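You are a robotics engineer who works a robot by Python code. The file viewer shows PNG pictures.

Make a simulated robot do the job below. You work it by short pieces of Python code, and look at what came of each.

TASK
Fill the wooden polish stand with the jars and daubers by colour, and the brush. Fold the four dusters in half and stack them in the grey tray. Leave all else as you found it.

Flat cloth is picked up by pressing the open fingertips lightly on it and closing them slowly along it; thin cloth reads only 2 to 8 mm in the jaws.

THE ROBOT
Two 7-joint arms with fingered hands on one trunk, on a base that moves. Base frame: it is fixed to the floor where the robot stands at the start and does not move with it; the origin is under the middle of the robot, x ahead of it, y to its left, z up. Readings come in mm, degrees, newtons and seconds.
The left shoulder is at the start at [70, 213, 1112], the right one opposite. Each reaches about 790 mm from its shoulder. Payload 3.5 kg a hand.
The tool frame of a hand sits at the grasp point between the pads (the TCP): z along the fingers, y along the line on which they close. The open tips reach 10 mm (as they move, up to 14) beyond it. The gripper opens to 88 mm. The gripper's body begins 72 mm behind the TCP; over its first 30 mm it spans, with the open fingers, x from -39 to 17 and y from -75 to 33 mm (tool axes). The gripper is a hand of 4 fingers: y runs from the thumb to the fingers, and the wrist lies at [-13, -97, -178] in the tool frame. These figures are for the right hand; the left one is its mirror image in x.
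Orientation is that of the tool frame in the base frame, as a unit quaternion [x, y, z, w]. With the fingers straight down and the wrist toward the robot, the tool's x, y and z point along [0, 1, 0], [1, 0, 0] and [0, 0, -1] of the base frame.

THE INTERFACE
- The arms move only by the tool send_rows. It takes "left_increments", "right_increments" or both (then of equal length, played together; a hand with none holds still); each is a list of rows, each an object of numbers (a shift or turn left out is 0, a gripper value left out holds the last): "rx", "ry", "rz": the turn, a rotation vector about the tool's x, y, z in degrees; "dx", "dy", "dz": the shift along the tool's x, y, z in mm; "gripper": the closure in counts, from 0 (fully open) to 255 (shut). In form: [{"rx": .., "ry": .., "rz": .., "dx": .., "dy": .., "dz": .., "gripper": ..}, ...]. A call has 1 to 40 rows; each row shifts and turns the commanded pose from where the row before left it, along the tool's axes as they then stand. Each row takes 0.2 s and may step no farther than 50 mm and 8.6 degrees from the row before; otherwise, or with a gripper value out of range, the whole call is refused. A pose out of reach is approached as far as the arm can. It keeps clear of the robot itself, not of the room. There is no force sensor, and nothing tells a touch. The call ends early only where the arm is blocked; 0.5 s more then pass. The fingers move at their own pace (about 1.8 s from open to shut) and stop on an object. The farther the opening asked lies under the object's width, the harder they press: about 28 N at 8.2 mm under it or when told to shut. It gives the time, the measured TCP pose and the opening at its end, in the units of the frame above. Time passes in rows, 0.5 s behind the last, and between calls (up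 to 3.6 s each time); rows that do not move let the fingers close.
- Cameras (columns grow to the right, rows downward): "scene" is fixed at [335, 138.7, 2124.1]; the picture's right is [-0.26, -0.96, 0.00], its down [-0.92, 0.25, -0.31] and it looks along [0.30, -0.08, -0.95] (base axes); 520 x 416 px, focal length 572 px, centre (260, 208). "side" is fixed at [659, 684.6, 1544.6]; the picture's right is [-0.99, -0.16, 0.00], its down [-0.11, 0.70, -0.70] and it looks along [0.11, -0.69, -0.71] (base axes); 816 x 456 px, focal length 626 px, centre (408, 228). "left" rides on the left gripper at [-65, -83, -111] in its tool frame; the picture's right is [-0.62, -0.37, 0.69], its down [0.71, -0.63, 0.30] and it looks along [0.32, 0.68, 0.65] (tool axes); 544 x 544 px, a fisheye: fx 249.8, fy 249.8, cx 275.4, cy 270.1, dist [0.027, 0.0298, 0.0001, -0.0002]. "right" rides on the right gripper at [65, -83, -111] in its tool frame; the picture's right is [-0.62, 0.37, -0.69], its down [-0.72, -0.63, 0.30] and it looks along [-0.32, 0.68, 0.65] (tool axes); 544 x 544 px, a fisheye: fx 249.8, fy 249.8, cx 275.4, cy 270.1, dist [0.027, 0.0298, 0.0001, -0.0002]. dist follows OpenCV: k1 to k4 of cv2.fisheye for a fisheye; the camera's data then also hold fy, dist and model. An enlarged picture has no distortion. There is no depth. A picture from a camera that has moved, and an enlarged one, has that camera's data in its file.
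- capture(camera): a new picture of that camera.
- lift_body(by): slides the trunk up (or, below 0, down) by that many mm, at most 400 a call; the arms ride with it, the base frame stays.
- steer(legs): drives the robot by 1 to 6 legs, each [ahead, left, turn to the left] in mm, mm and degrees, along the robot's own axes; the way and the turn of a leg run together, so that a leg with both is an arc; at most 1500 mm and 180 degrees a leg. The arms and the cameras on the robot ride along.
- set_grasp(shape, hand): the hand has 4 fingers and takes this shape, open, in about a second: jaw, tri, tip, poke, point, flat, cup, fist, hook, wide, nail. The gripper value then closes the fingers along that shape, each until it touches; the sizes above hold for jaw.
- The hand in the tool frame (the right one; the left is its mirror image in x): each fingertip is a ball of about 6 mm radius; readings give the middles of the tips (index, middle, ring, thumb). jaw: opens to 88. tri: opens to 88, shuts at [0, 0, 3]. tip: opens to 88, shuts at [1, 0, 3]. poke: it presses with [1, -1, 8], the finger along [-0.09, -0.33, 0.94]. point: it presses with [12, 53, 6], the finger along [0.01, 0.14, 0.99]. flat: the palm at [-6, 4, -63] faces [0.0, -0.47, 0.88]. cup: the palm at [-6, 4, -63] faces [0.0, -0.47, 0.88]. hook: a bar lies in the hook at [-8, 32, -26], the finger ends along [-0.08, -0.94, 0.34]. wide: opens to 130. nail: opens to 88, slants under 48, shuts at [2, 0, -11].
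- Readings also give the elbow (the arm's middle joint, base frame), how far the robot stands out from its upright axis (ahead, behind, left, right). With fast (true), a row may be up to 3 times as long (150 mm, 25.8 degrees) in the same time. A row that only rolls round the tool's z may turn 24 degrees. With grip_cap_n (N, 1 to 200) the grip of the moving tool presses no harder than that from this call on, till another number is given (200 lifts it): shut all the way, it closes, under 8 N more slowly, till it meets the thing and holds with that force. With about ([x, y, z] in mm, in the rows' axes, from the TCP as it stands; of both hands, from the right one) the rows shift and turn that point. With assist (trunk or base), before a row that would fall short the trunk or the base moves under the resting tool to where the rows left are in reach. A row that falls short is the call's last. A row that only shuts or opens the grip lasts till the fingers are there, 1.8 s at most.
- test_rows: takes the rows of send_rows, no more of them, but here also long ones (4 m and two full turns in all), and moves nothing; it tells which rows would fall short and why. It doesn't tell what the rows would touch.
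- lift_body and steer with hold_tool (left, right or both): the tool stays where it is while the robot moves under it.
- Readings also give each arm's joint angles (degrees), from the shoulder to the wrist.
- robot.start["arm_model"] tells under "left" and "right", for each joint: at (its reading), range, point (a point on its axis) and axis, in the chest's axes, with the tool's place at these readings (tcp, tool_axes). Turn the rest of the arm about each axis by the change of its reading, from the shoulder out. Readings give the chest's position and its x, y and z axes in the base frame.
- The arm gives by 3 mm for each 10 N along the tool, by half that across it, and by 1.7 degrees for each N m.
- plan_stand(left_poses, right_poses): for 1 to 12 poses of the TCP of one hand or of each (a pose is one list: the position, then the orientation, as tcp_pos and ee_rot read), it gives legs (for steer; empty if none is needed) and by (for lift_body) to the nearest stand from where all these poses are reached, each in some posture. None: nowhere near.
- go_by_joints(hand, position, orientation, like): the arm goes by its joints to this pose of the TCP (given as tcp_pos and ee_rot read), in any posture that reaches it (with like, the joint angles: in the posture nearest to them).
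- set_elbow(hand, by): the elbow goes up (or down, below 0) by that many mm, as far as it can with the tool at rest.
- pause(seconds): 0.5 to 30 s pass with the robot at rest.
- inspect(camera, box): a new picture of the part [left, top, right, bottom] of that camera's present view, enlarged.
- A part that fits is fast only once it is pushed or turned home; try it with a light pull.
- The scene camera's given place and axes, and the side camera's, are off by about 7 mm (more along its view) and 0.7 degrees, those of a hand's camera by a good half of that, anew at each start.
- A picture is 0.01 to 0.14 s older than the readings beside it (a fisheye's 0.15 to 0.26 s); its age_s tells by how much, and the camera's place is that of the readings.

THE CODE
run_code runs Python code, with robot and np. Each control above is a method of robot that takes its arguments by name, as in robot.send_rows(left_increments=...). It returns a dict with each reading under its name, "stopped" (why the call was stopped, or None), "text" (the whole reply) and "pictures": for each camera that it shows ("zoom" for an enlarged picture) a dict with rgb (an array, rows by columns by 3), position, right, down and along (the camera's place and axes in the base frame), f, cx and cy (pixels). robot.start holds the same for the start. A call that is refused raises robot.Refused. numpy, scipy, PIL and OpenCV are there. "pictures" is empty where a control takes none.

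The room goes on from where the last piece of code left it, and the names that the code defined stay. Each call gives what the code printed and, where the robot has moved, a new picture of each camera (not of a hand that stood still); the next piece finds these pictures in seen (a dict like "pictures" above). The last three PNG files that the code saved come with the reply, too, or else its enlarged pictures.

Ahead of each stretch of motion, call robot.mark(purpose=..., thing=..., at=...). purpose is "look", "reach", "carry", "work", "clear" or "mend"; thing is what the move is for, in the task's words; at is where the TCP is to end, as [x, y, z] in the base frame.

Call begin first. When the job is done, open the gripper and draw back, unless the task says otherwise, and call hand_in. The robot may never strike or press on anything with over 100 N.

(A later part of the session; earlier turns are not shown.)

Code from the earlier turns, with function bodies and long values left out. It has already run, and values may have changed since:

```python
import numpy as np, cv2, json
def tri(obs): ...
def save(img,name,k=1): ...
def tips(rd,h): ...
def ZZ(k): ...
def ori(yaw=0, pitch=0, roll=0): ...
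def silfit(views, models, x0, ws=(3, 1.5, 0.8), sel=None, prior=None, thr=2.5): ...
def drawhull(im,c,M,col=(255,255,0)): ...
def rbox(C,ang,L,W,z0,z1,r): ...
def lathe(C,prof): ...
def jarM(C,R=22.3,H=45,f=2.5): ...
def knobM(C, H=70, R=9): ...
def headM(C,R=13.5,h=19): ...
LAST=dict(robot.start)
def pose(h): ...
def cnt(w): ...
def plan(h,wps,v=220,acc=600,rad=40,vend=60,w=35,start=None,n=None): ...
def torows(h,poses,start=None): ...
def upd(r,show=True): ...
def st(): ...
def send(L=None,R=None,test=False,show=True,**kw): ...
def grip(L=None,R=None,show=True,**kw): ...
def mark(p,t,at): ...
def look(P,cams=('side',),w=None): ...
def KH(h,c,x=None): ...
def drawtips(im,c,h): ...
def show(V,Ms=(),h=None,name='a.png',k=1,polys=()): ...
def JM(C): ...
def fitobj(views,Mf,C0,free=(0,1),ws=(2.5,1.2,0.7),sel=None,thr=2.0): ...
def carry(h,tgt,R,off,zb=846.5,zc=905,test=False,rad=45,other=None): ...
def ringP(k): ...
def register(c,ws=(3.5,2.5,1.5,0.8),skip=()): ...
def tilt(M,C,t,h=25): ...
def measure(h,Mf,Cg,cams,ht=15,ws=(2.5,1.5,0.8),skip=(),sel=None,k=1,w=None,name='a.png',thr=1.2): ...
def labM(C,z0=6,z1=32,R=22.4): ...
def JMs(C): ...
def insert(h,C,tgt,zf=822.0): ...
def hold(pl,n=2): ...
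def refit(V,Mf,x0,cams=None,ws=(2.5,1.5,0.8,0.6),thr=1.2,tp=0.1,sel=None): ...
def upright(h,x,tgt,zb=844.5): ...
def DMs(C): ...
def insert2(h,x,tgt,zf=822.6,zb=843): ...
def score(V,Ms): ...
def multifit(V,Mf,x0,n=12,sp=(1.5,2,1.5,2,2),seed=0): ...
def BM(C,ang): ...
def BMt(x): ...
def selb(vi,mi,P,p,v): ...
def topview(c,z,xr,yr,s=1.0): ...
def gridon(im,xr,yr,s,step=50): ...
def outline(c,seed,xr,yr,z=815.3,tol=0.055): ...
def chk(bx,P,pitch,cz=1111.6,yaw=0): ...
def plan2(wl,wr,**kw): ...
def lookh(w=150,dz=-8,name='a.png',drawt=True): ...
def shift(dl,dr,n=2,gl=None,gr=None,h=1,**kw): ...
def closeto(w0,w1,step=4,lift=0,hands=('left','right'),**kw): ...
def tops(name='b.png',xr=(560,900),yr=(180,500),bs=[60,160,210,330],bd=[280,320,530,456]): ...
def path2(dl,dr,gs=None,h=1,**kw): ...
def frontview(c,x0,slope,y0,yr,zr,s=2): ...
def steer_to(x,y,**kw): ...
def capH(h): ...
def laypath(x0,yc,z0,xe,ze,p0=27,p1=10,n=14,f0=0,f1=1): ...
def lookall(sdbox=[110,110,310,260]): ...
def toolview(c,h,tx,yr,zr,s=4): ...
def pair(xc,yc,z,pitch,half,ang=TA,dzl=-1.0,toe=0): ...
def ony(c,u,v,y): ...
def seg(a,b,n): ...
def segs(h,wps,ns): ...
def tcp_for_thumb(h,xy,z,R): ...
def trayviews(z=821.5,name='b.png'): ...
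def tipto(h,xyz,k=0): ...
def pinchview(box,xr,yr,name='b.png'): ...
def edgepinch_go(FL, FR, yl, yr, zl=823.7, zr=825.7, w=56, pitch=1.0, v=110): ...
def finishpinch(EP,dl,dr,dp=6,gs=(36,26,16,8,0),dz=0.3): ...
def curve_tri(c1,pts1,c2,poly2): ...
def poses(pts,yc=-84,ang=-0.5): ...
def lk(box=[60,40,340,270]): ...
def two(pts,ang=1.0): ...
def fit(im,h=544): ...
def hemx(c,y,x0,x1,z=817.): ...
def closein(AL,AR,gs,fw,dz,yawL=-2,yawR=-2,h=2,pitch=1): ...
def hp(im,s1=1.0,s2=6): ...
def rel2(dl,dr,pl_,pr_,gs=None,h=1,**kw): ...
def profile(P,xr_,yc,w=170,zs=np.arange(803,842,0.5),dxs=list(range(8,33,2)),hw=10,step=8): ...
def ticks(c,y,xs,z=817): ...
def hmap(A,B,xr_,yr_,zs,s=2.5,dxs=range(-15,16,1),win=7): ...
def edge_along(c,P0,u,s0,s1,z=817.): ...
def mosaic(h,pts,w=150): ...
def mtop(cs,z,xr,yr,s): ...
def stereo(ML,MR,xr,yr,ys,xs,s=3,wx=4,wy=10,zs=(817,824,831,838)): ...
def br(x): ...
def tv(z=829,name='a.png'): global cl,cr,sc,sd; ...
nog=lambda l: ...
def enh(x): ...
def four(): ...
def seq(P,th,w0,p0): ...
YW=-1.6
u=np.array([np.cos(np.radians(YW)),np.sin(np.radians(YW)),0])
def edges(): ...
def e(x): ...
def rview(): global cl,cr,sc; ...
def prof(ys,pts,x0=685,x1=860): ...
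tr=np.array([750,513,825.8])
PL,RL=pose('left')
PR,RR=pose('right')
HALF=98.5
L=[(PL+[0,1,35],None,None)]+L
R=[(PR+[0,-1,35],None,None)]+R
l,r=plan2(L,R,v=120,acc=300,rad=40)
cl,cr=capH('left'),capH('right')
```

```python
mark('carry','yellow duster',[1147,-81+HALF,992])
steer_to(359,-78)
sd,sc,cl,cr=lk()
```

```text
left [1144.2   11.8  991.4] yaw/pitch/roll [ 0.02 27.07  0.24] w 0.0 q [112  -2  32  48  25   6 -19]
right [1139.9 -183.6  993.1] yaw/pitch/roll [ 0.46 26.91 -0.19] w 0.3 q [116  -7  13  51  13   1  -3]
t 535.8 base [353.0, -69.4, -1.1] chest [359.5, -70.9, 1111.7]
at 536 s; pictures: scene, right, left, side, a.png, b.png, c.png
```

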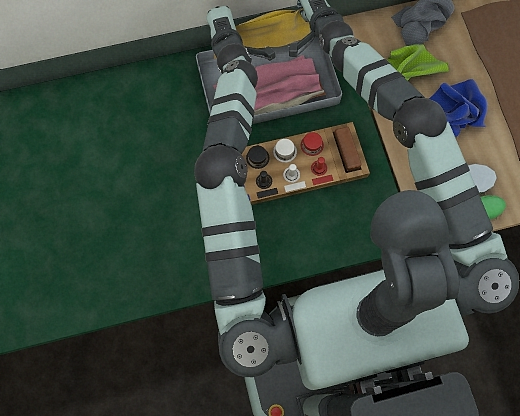

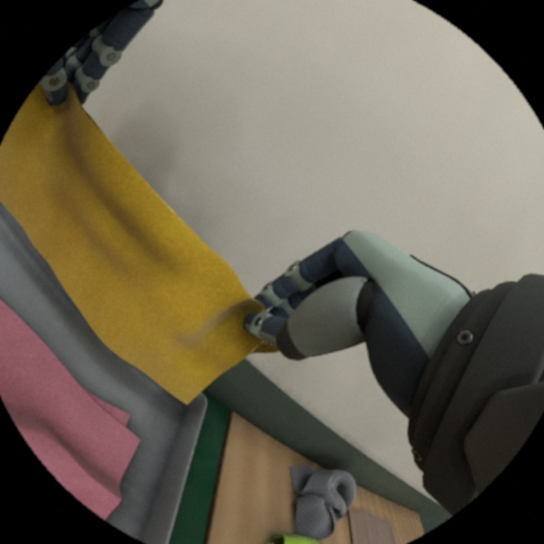

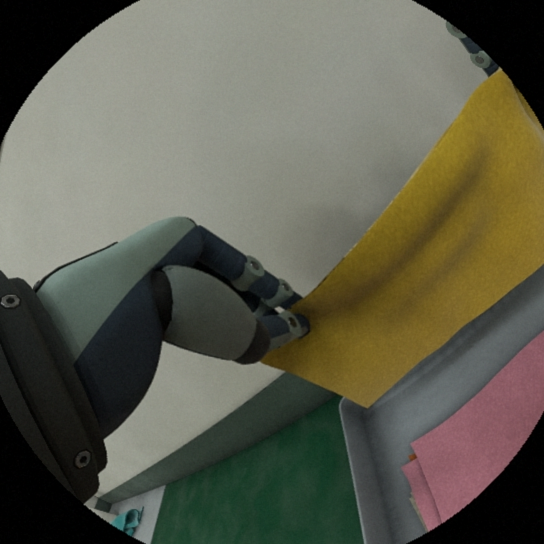

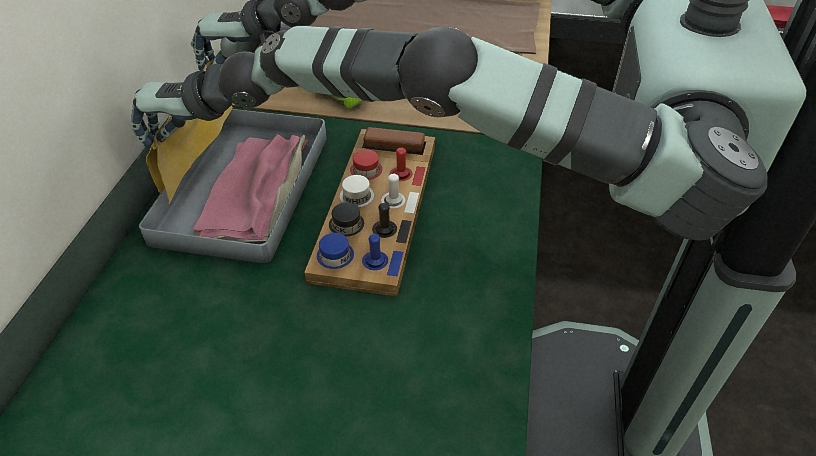

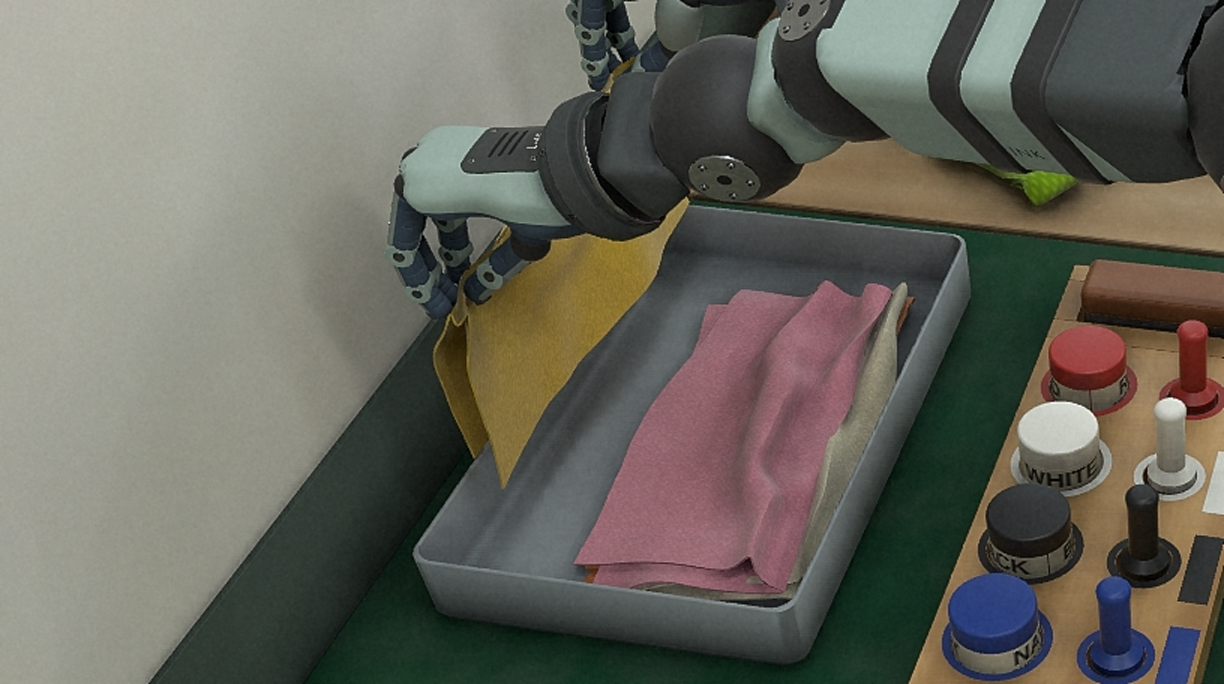

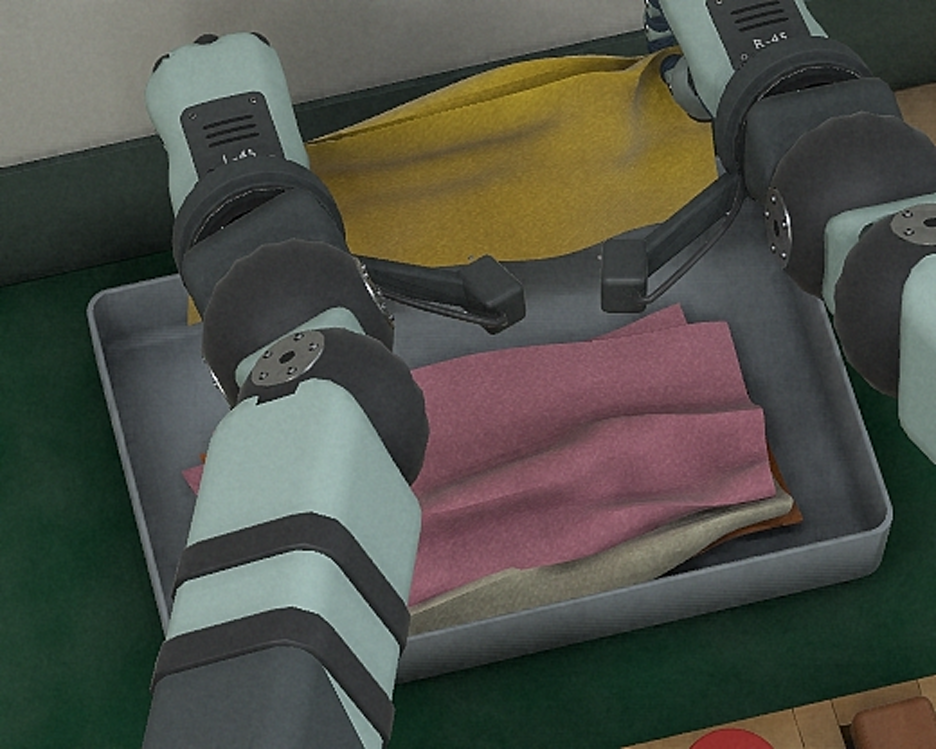

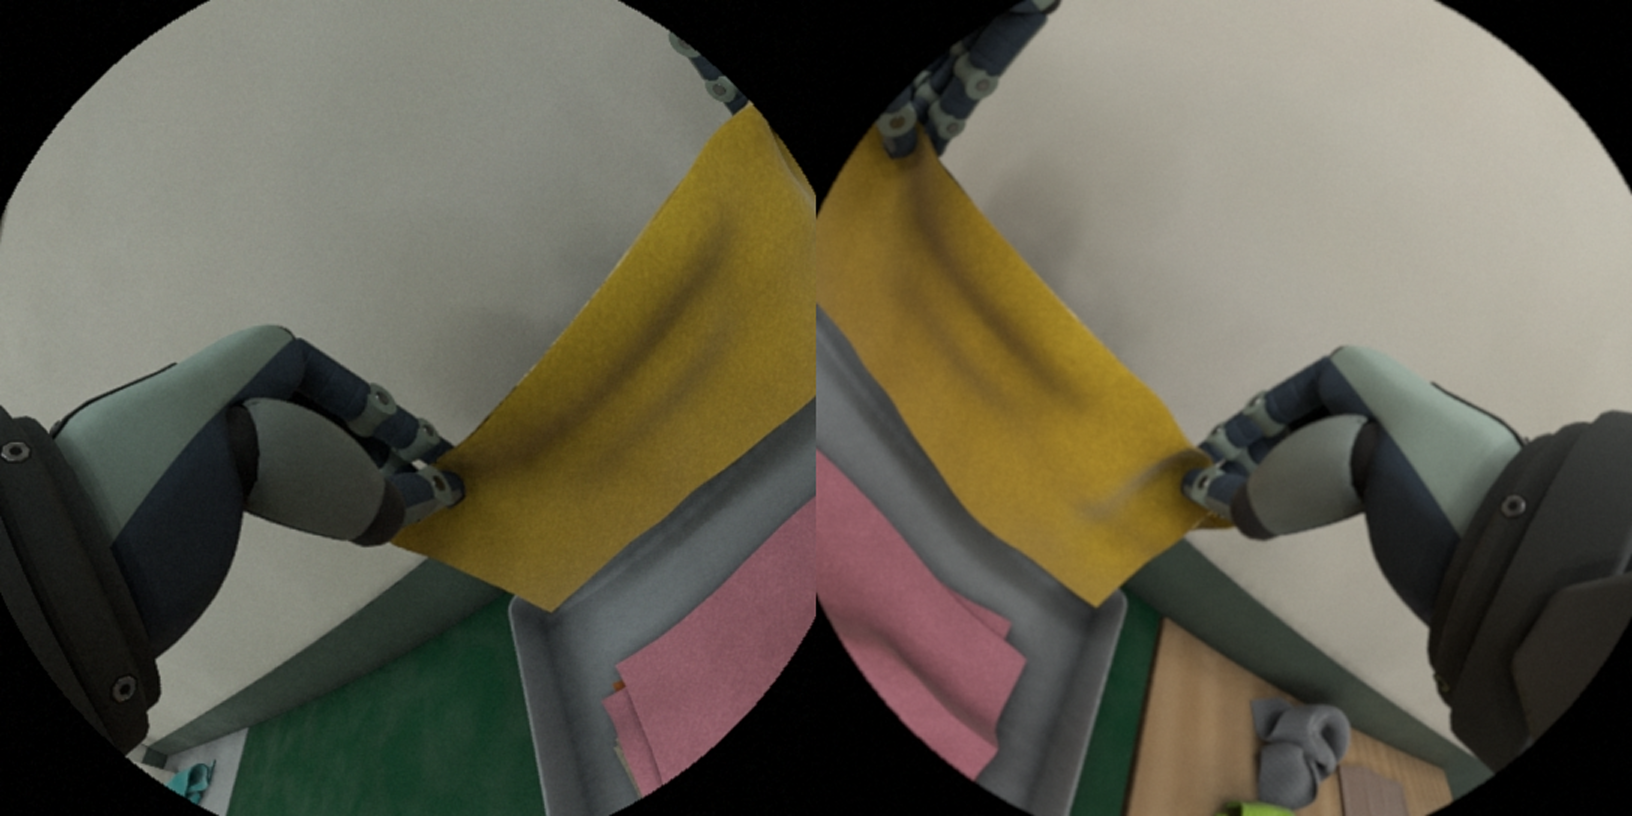

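```python
print('LN',tri([(sd,503/1.5,488/1.5),(sc,188/1.8,324/1.8),(cl,552/1.5,611/1.5)]))
for y in (25,35,45): print('LF',y,ony(sd,475/1.5,459/1.5,y))
for y in (-215,-205,-195): print('RN',y,ony(cr,(1097-816)/1.5,606/1.5,y))
print('mid hem',tri([(sd,655/1.5,285/1.5),(cr,(975-816)/1.5,520/1.5)]))
```

```text
LN (array([1139.51,   39.92,  876.38]), [0.9, 1.3, 2.0])
LF 25 [1161.16   25.    881.34]
LF 35 [1153.56   35.    891.38]
LF 45 [1145.96   45.    901.42]
RN -215 [1129.01 -215.    889.16]
RN -205 [1116.3  -205.    907.07]
RN -195 [1103.6  -195.    924.97]
mid hem (array([1125.03, -136.03,  881.97]), [2.2, 2.2])
at 536 s; pictures: none, as the robot has not moved
```

```python
yc=-79;HALF=98.5
mark('carry','yellow duster',[1030,yc+HALF,874])
L,R=two([(1138,1138,yc,952,953,26),(1116,1116,yc,928,930,24),(1073,1074,yc,895,898,17),(1030,1033,yc,873,877,10)],ang=1.0)
l,r=plan2(L,R,v=85,acc=300,rad=25)
send(hold(l,1),hold(r,1))
tv(833)
save(np.hstack([cl['rgb'],cr['rgb']]),'c.png',1.5)
```

```text
left [1029.5   17.8  873. ] yaw/pitch/roll [ 0.89 10.14  0.  ] w 0.0 q [115   5  34  77  31  12 -10]
right [1032.5 -177.2  876.5] yaw/pitch/roll [0.87 9.9  0.25] w 0.3 q [119  -6  16  77  15   5   1]
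t 539.5 base [352.9, -69.4, -1.1] chest [359.2, -72.2, 1111.6]
left rows 14 err [-0.5 -1.7  0. ]
right rows 14 err [-0.5  0.3 -0.5]
at 540 s; pictures: scene, right, left, side, a.png, b.png, c.png
```

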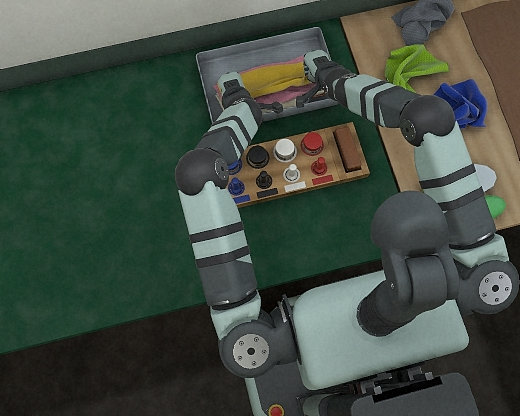

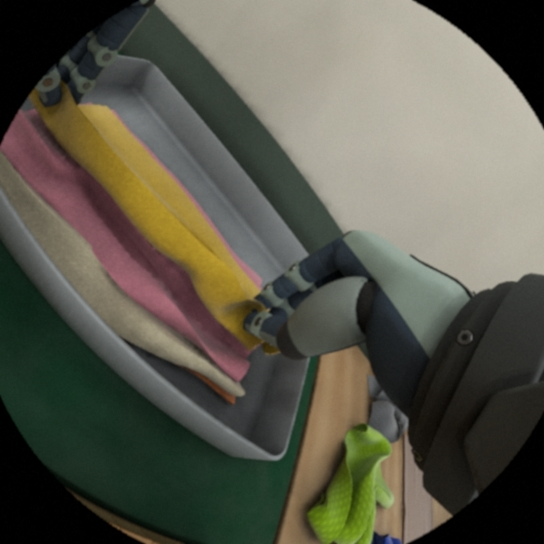

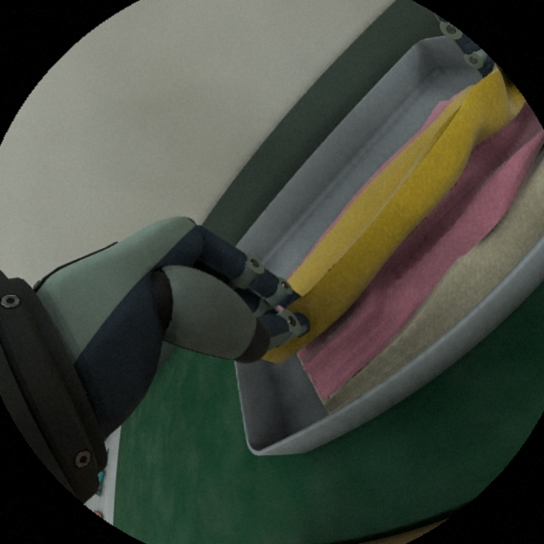

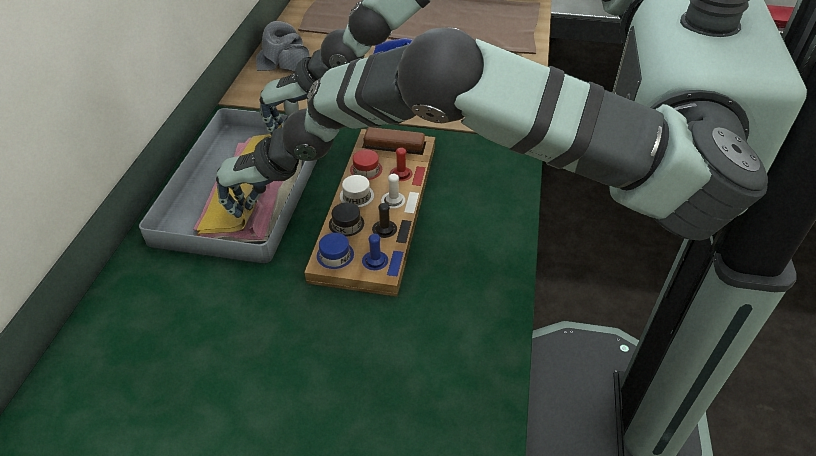

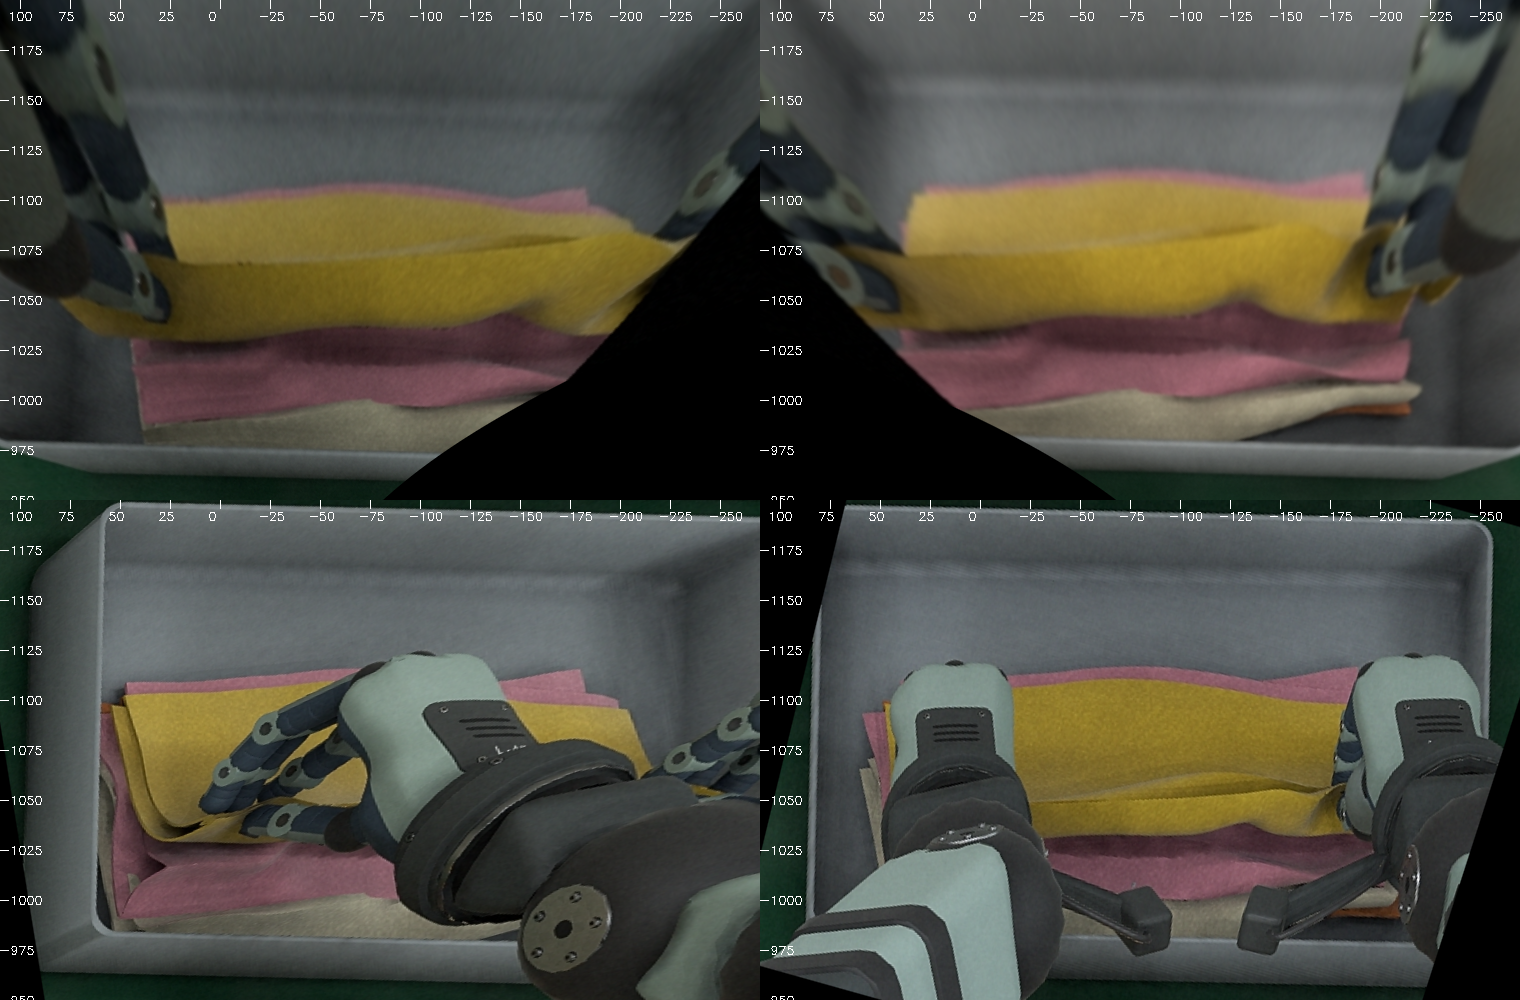

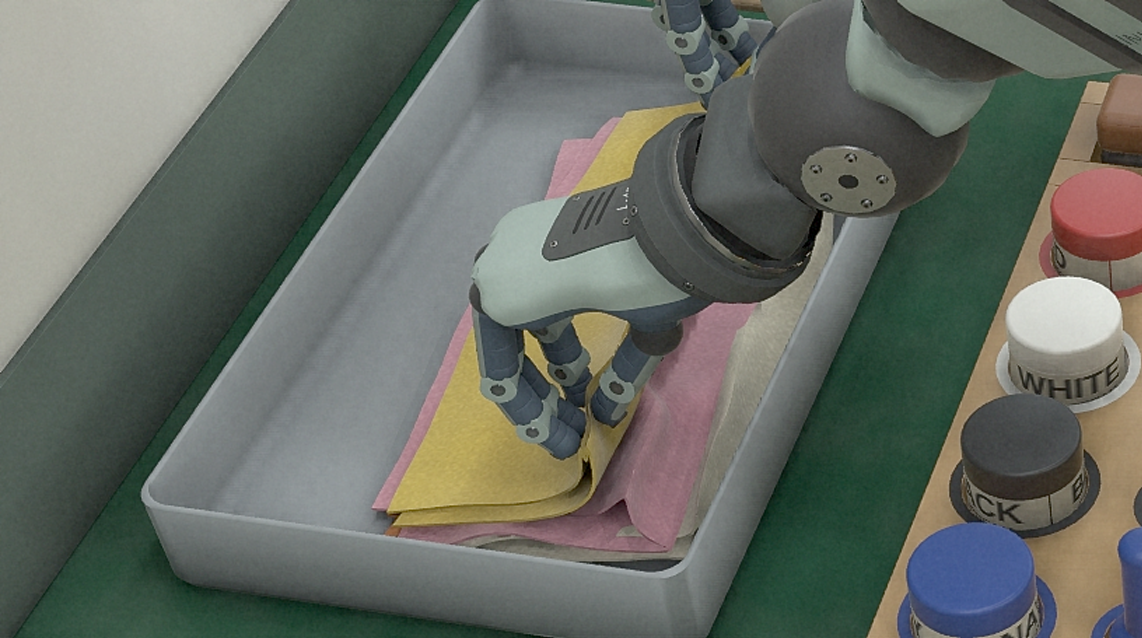

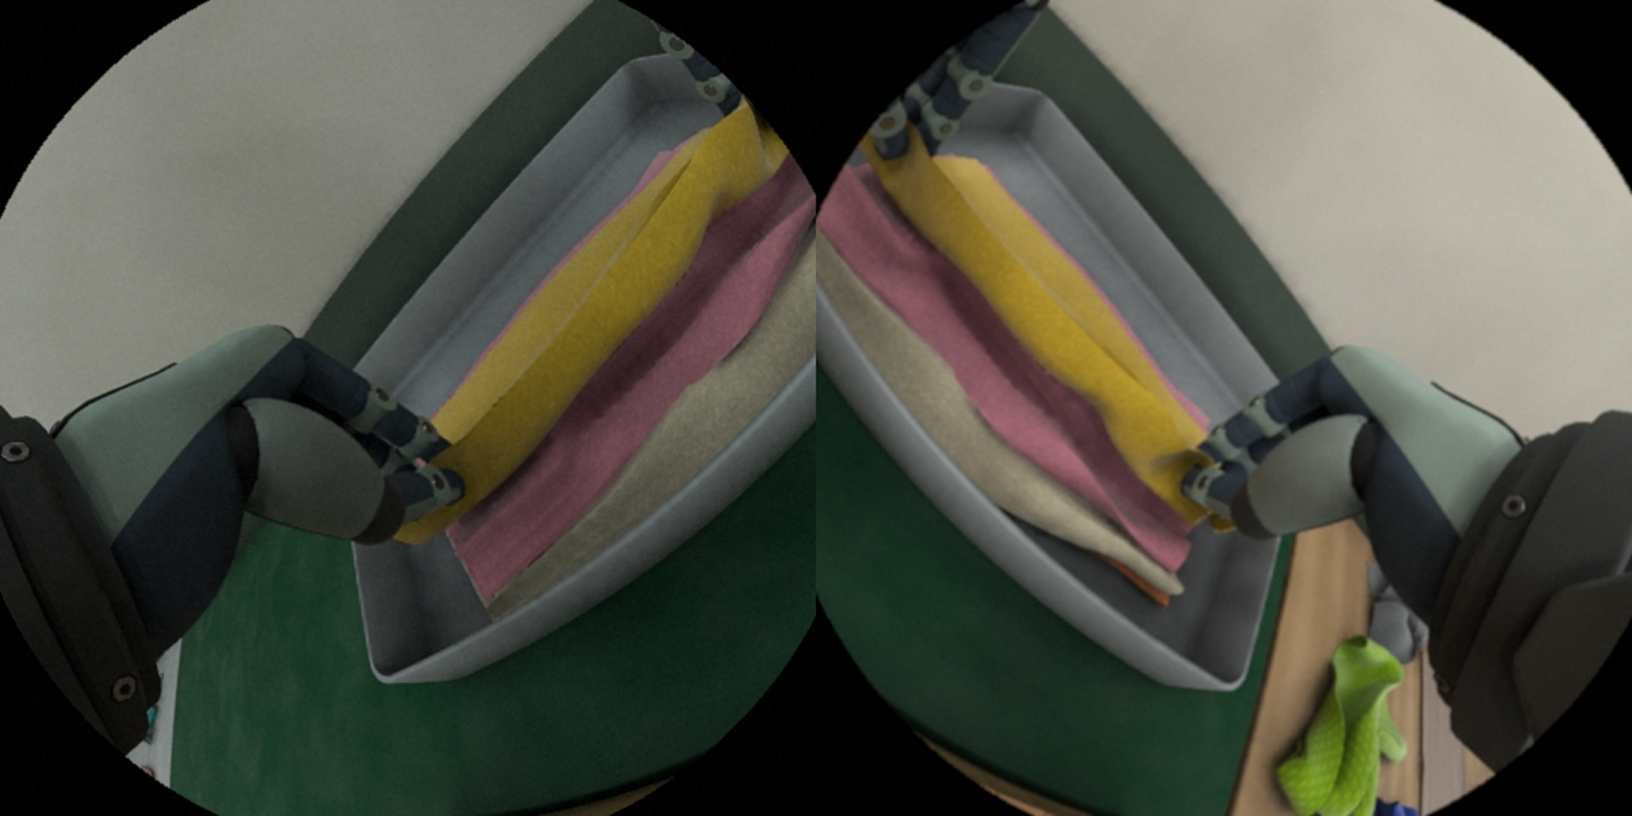

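```python
mark('carry','yellow duster',[1011,yc+HALF,864])
L,R=two([(1011,1016,yc-0.5,864,868,11)],ang=0.5)
l,r=plan2(L,R,v=50,acc=200,rad=10)
send(hold(l,1),hold(r,1))
mark('clear','yellow duster',[1022,19,925])
d=[(3,0,2),(5,0,12),(8,0,35),(10,0,60)]
path2(d,d,[12,26,34,34],h=2)
tv(836)
save(np.hstack([cl['rgb'],cr['rgb']]),'c.png',1.5)
```

```text
left [1010.8   18.5  863.6] yaw/pitch/roll [ 0.84 10.47 -0.32] w 0.0 q [116   6  34  83  31  16  -8]
right [1015.8 -177.6  867.5] yaw/pitch/roll [ 0.64 10.87  0.1 ] w 0.3 q [120  -6  16  82  16  10   2]
t 540.8 base [352.9, -69.4, -1.1] chest [359.1, -72.1, 1111.6]
left rows 5 err [-0.2 -0.5 -0.4]
right rows 5 err [-0.2  0.4 -0.5]
left [1020.5   19.3  924. ] yaw/pitch/roll [ 0.83 10.63 -0.16] w 33.5 q [122   7  36  82  35  10 -10]
right [1026.2 -179.   927.9] yaw/pitch/roll [ 0.65 10.95  0.02] w 34.3 q [127  -5  17  82  16   3   1]
t 542.4 base [352.9, -69.4, -1.1] chest [358.9, -72.0, 1111.2]
left rows 6 err [-0.3  0.8  0.4]
right rows 6 err [ 0.4 -1.4  0.4]
at 542 s; pictures: scene, right, left, side, a.png, b.png, c.png
```

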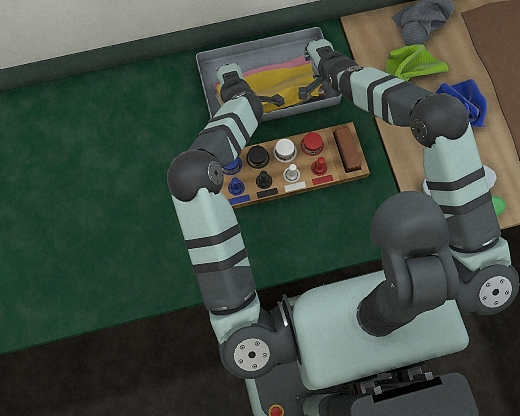

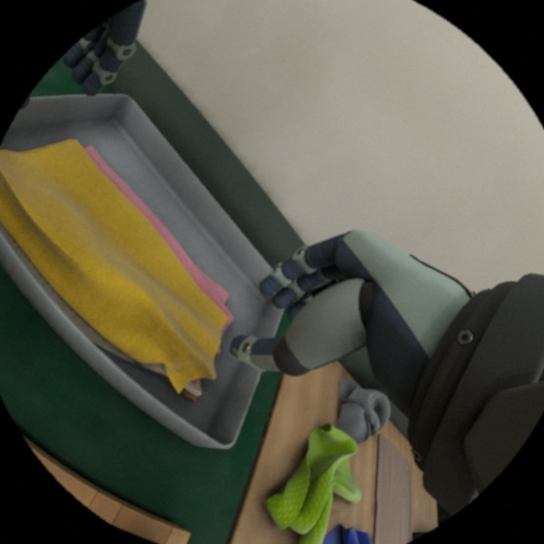

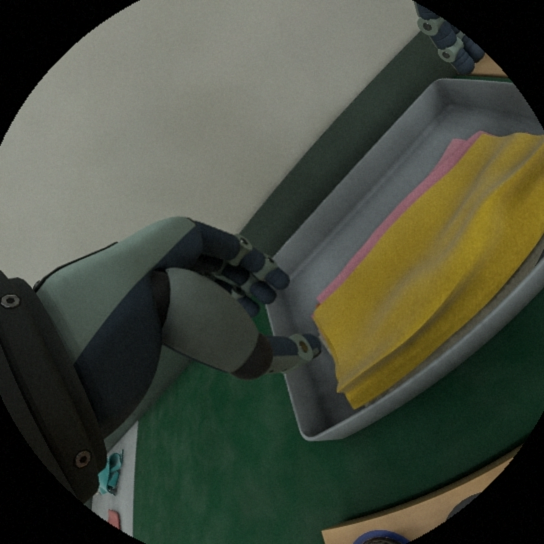

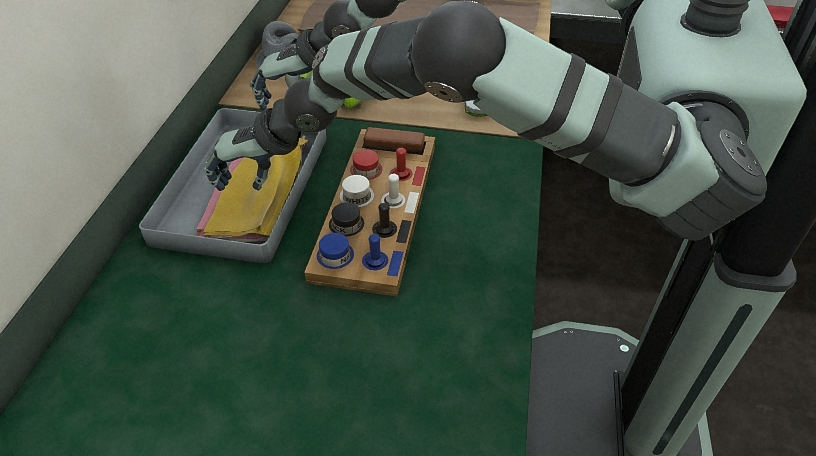

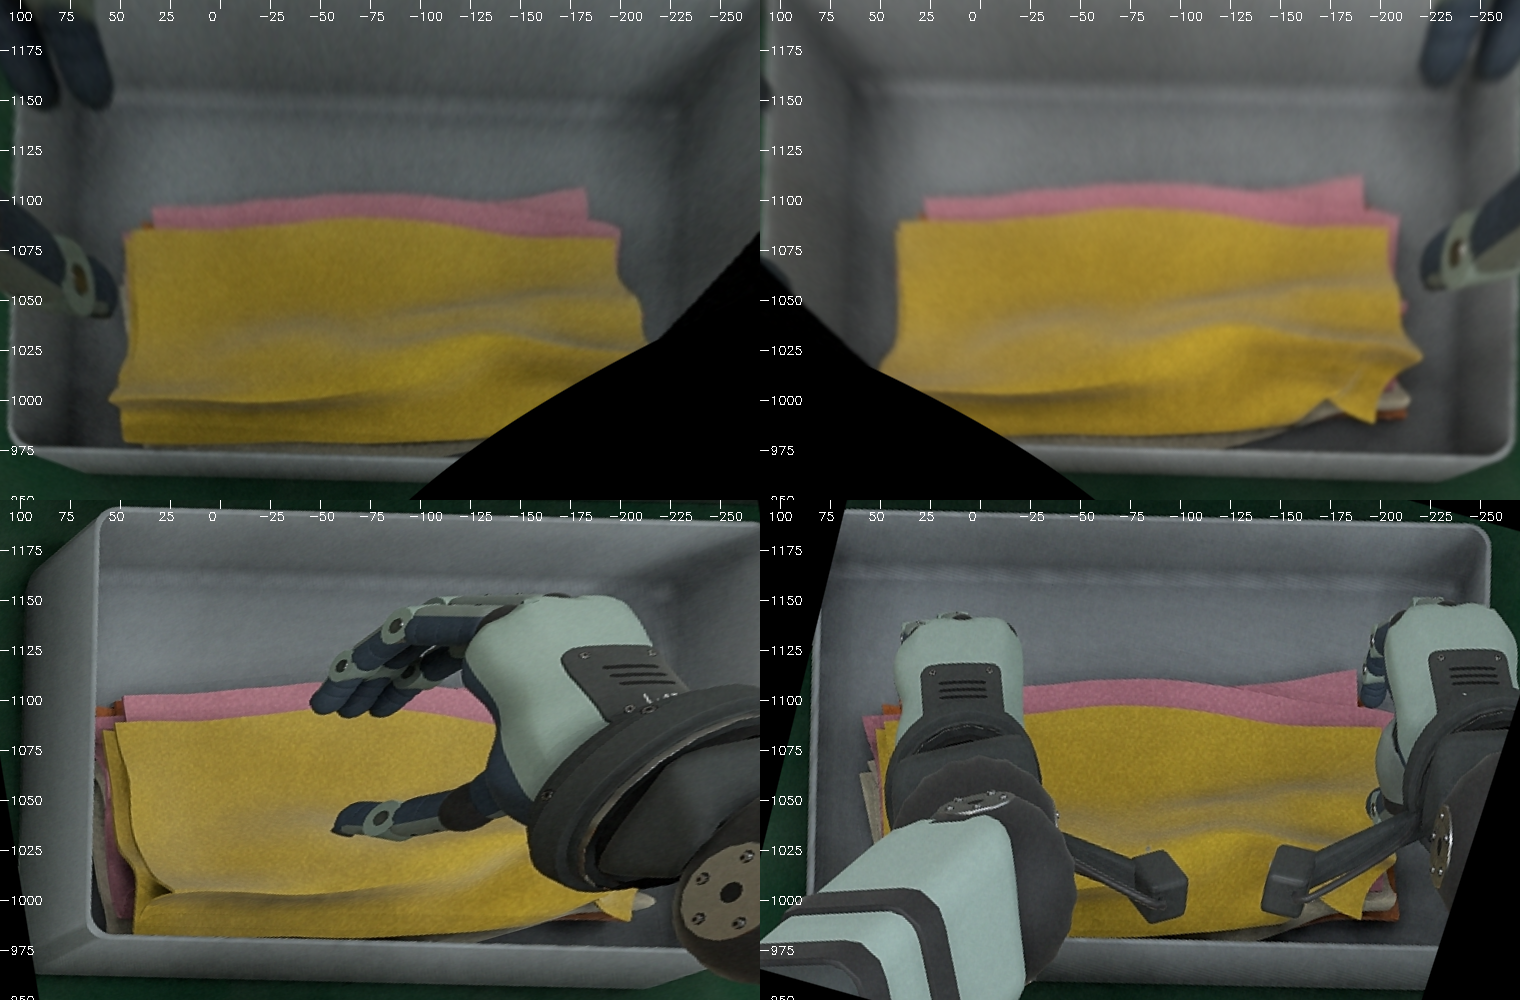

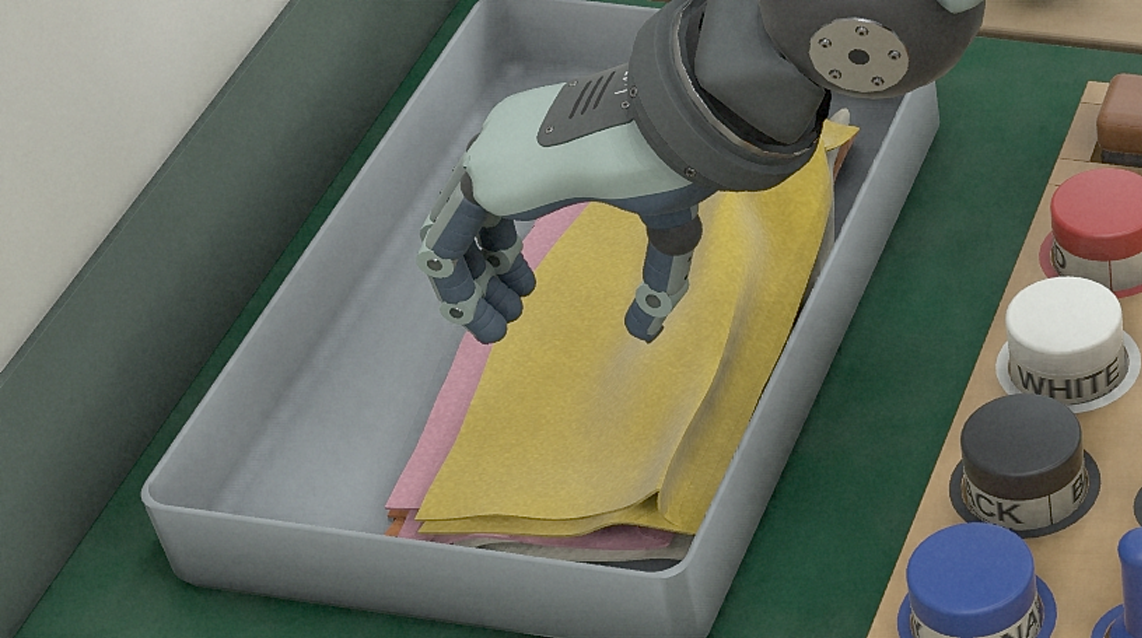

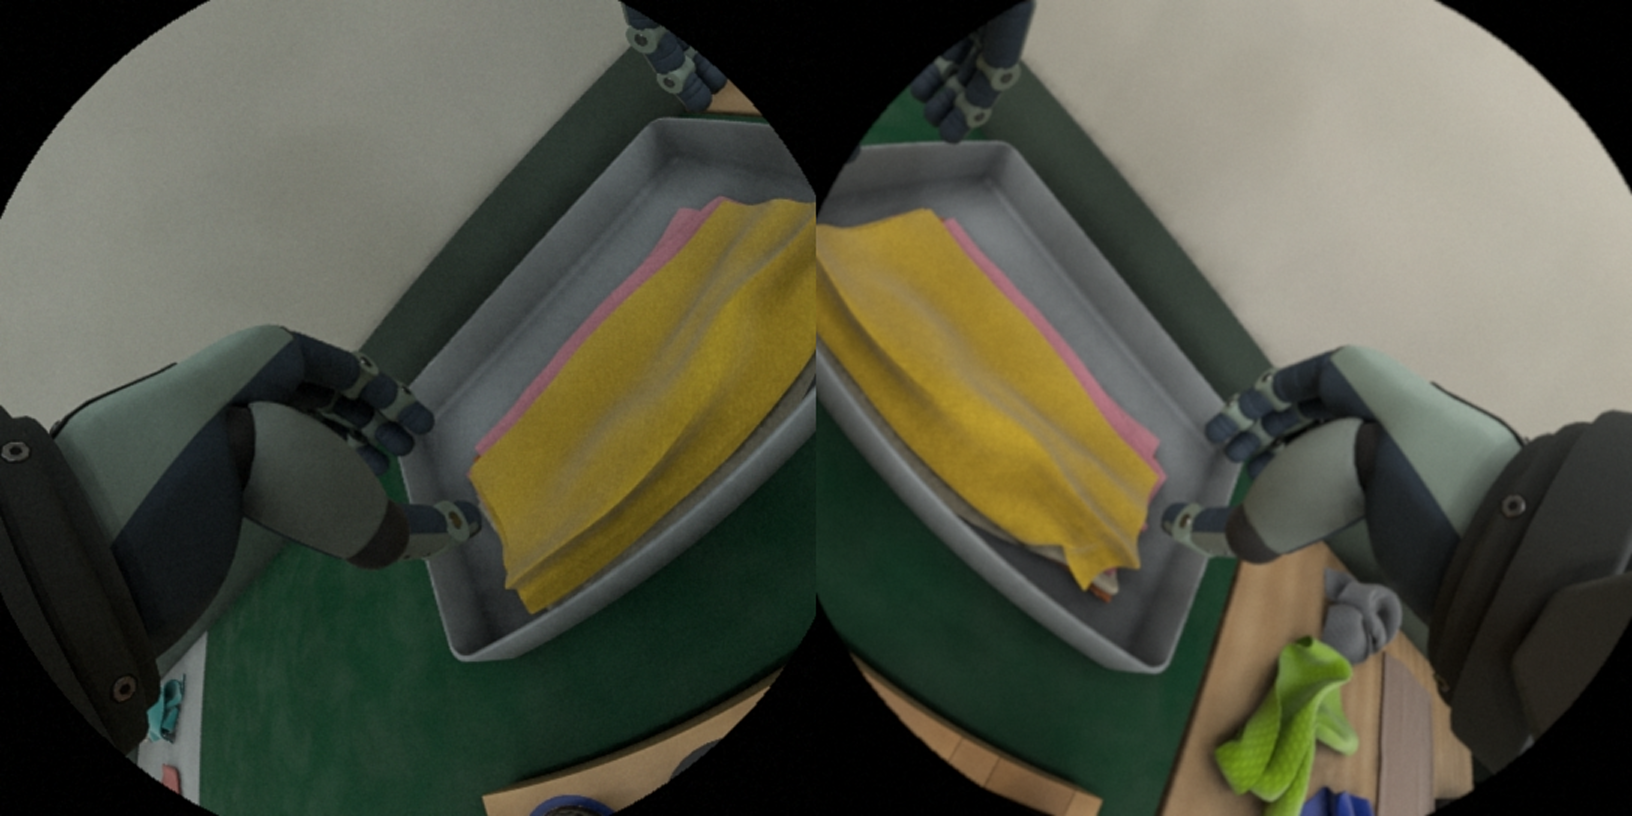

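```python
print(HALF)
print(pose('left'), pose('right'))
```

```text
98.5
(array([1020.5,   19.3,  924. ]), Rotation.from_matrix(array([[-0.01,  0.98,  0.18],
                            [ 1.  ,  0.01, -0.  ],
                            [-0.  ,  0.18, -0.98]]))) (array([1026.2, -179. ,  927.9]), Rotation.from_matrix(array([[-0.01,  0.98,  0.19],
                            [ 1.  ,  0.01,  0.  ],
                            [ 0.  ,  0.19, -0.98]])))
at 542 s; pictures: none, as the robot has not moved
```

```python
HALF=120
PL,RL=pose('left');PR,RR=pose('right')
eL=np.array([800.,120,1040]);eR=np.array([800.,-280,1040])
wl=[(np.array([1000.,25,975]),ori(0,12),60),(eL,ori(0,15),88)]
wr=[(np.array([1005.,-185,978]),ori(0,12),60),(eR,ori(0,15),88)]
L,R=plan2(wl,wr)
print(len(L));send(L,R,test=True)
print(np.array([p[0] for p in L]).round(), [p[2] for p in L])
```

```text
10
every row is in reach
left fingertips at the last pose, as now bent (base frame): [[822.0, 115.0, 1042.0], [823.0, 129.0, 1042.0], [822.0, 143.0, 1045.0], [777.0, 120.0, 1030.0]]
right fingertips at the last pose, as now bent (base frame): [[823.0, -275.0, 1042.0], [823.0, -289.0, 1043.0], [822.0, -303.0, 1046.0], [777.0, -279.0, 1031.0]]
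[[1015.   21.  937.]
 [ 998.   27.  965.]
 [ 967.   41.  986.]
 [ 932.   57.  997.]
 [ 897.   74. 1009.]
 [ 864.   90. 1019.]
 [ 837.  102. 1028.]
 [ 818.  112. 1034.]
 [ 805.  117. 1038.]
 [ 800.  120. 1040.]] [137.5889921405927, 88.71897237931492, 67.75932622776705, 53.53030332901068, 39.304424870211456, 25.827155321913544, 15.095122385022364, 7.217446602549427, 2.1959390453923167, 0.0]
at 542 s; pictures: scene, side
```

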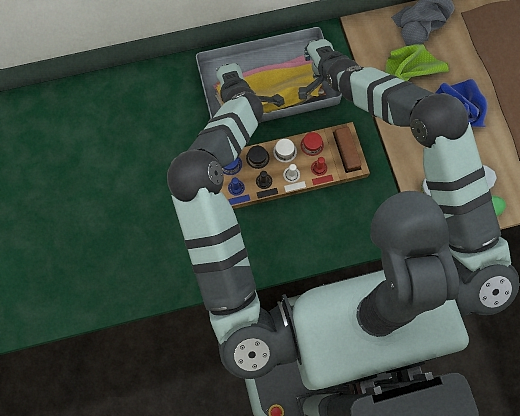

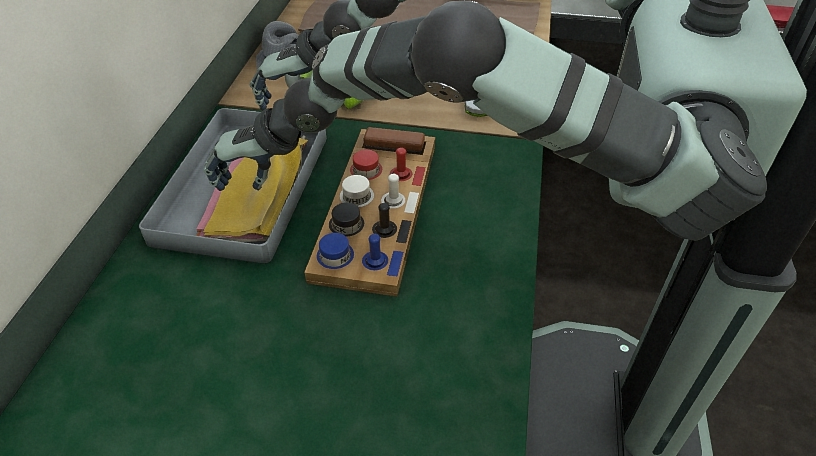

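```python
mark('clear','dusters',eL)
send(L,R);st()
tv(836)
```

```text
left [ 799.6  119.9 1038.7] yaw/pitch/roll [-0.33 15.11  0.04] w 81.1 q [162  42  43 143  58  17   1]
right [ 799.5 -279.9 1039.6] yaw/pitch/roll [ 0.   15.27  0.  ] w 81.4 q [170  34  28 142  41  17  -3]
t 544.9 base [352.9, -69.4, -1.1] chest [356.9, -72.0, 1112.6]
left rows 10 err [-0.4 -0.1 -1.3]
right rows 10 err [-0.5  0.1 -0.4]
left [ 799.6  119.9 1038.7] yaw/pitch/roll [-0.33 15.11  0.04] w 81.1 q [162  42  43 143  58  17   1]
right [ 799.5 -279.9 1039.6] yaw/pitch/roll [ 0.   15.27  0.  ] w 81.4 q [170  34  28 142  41  17  -3]
t 544.9 base [352.9, -69.4, -1.1] chest [356.9, -72.0, 1112.6]
at 545 s; pictures: scene, right, left, side, a.png, b.png
```

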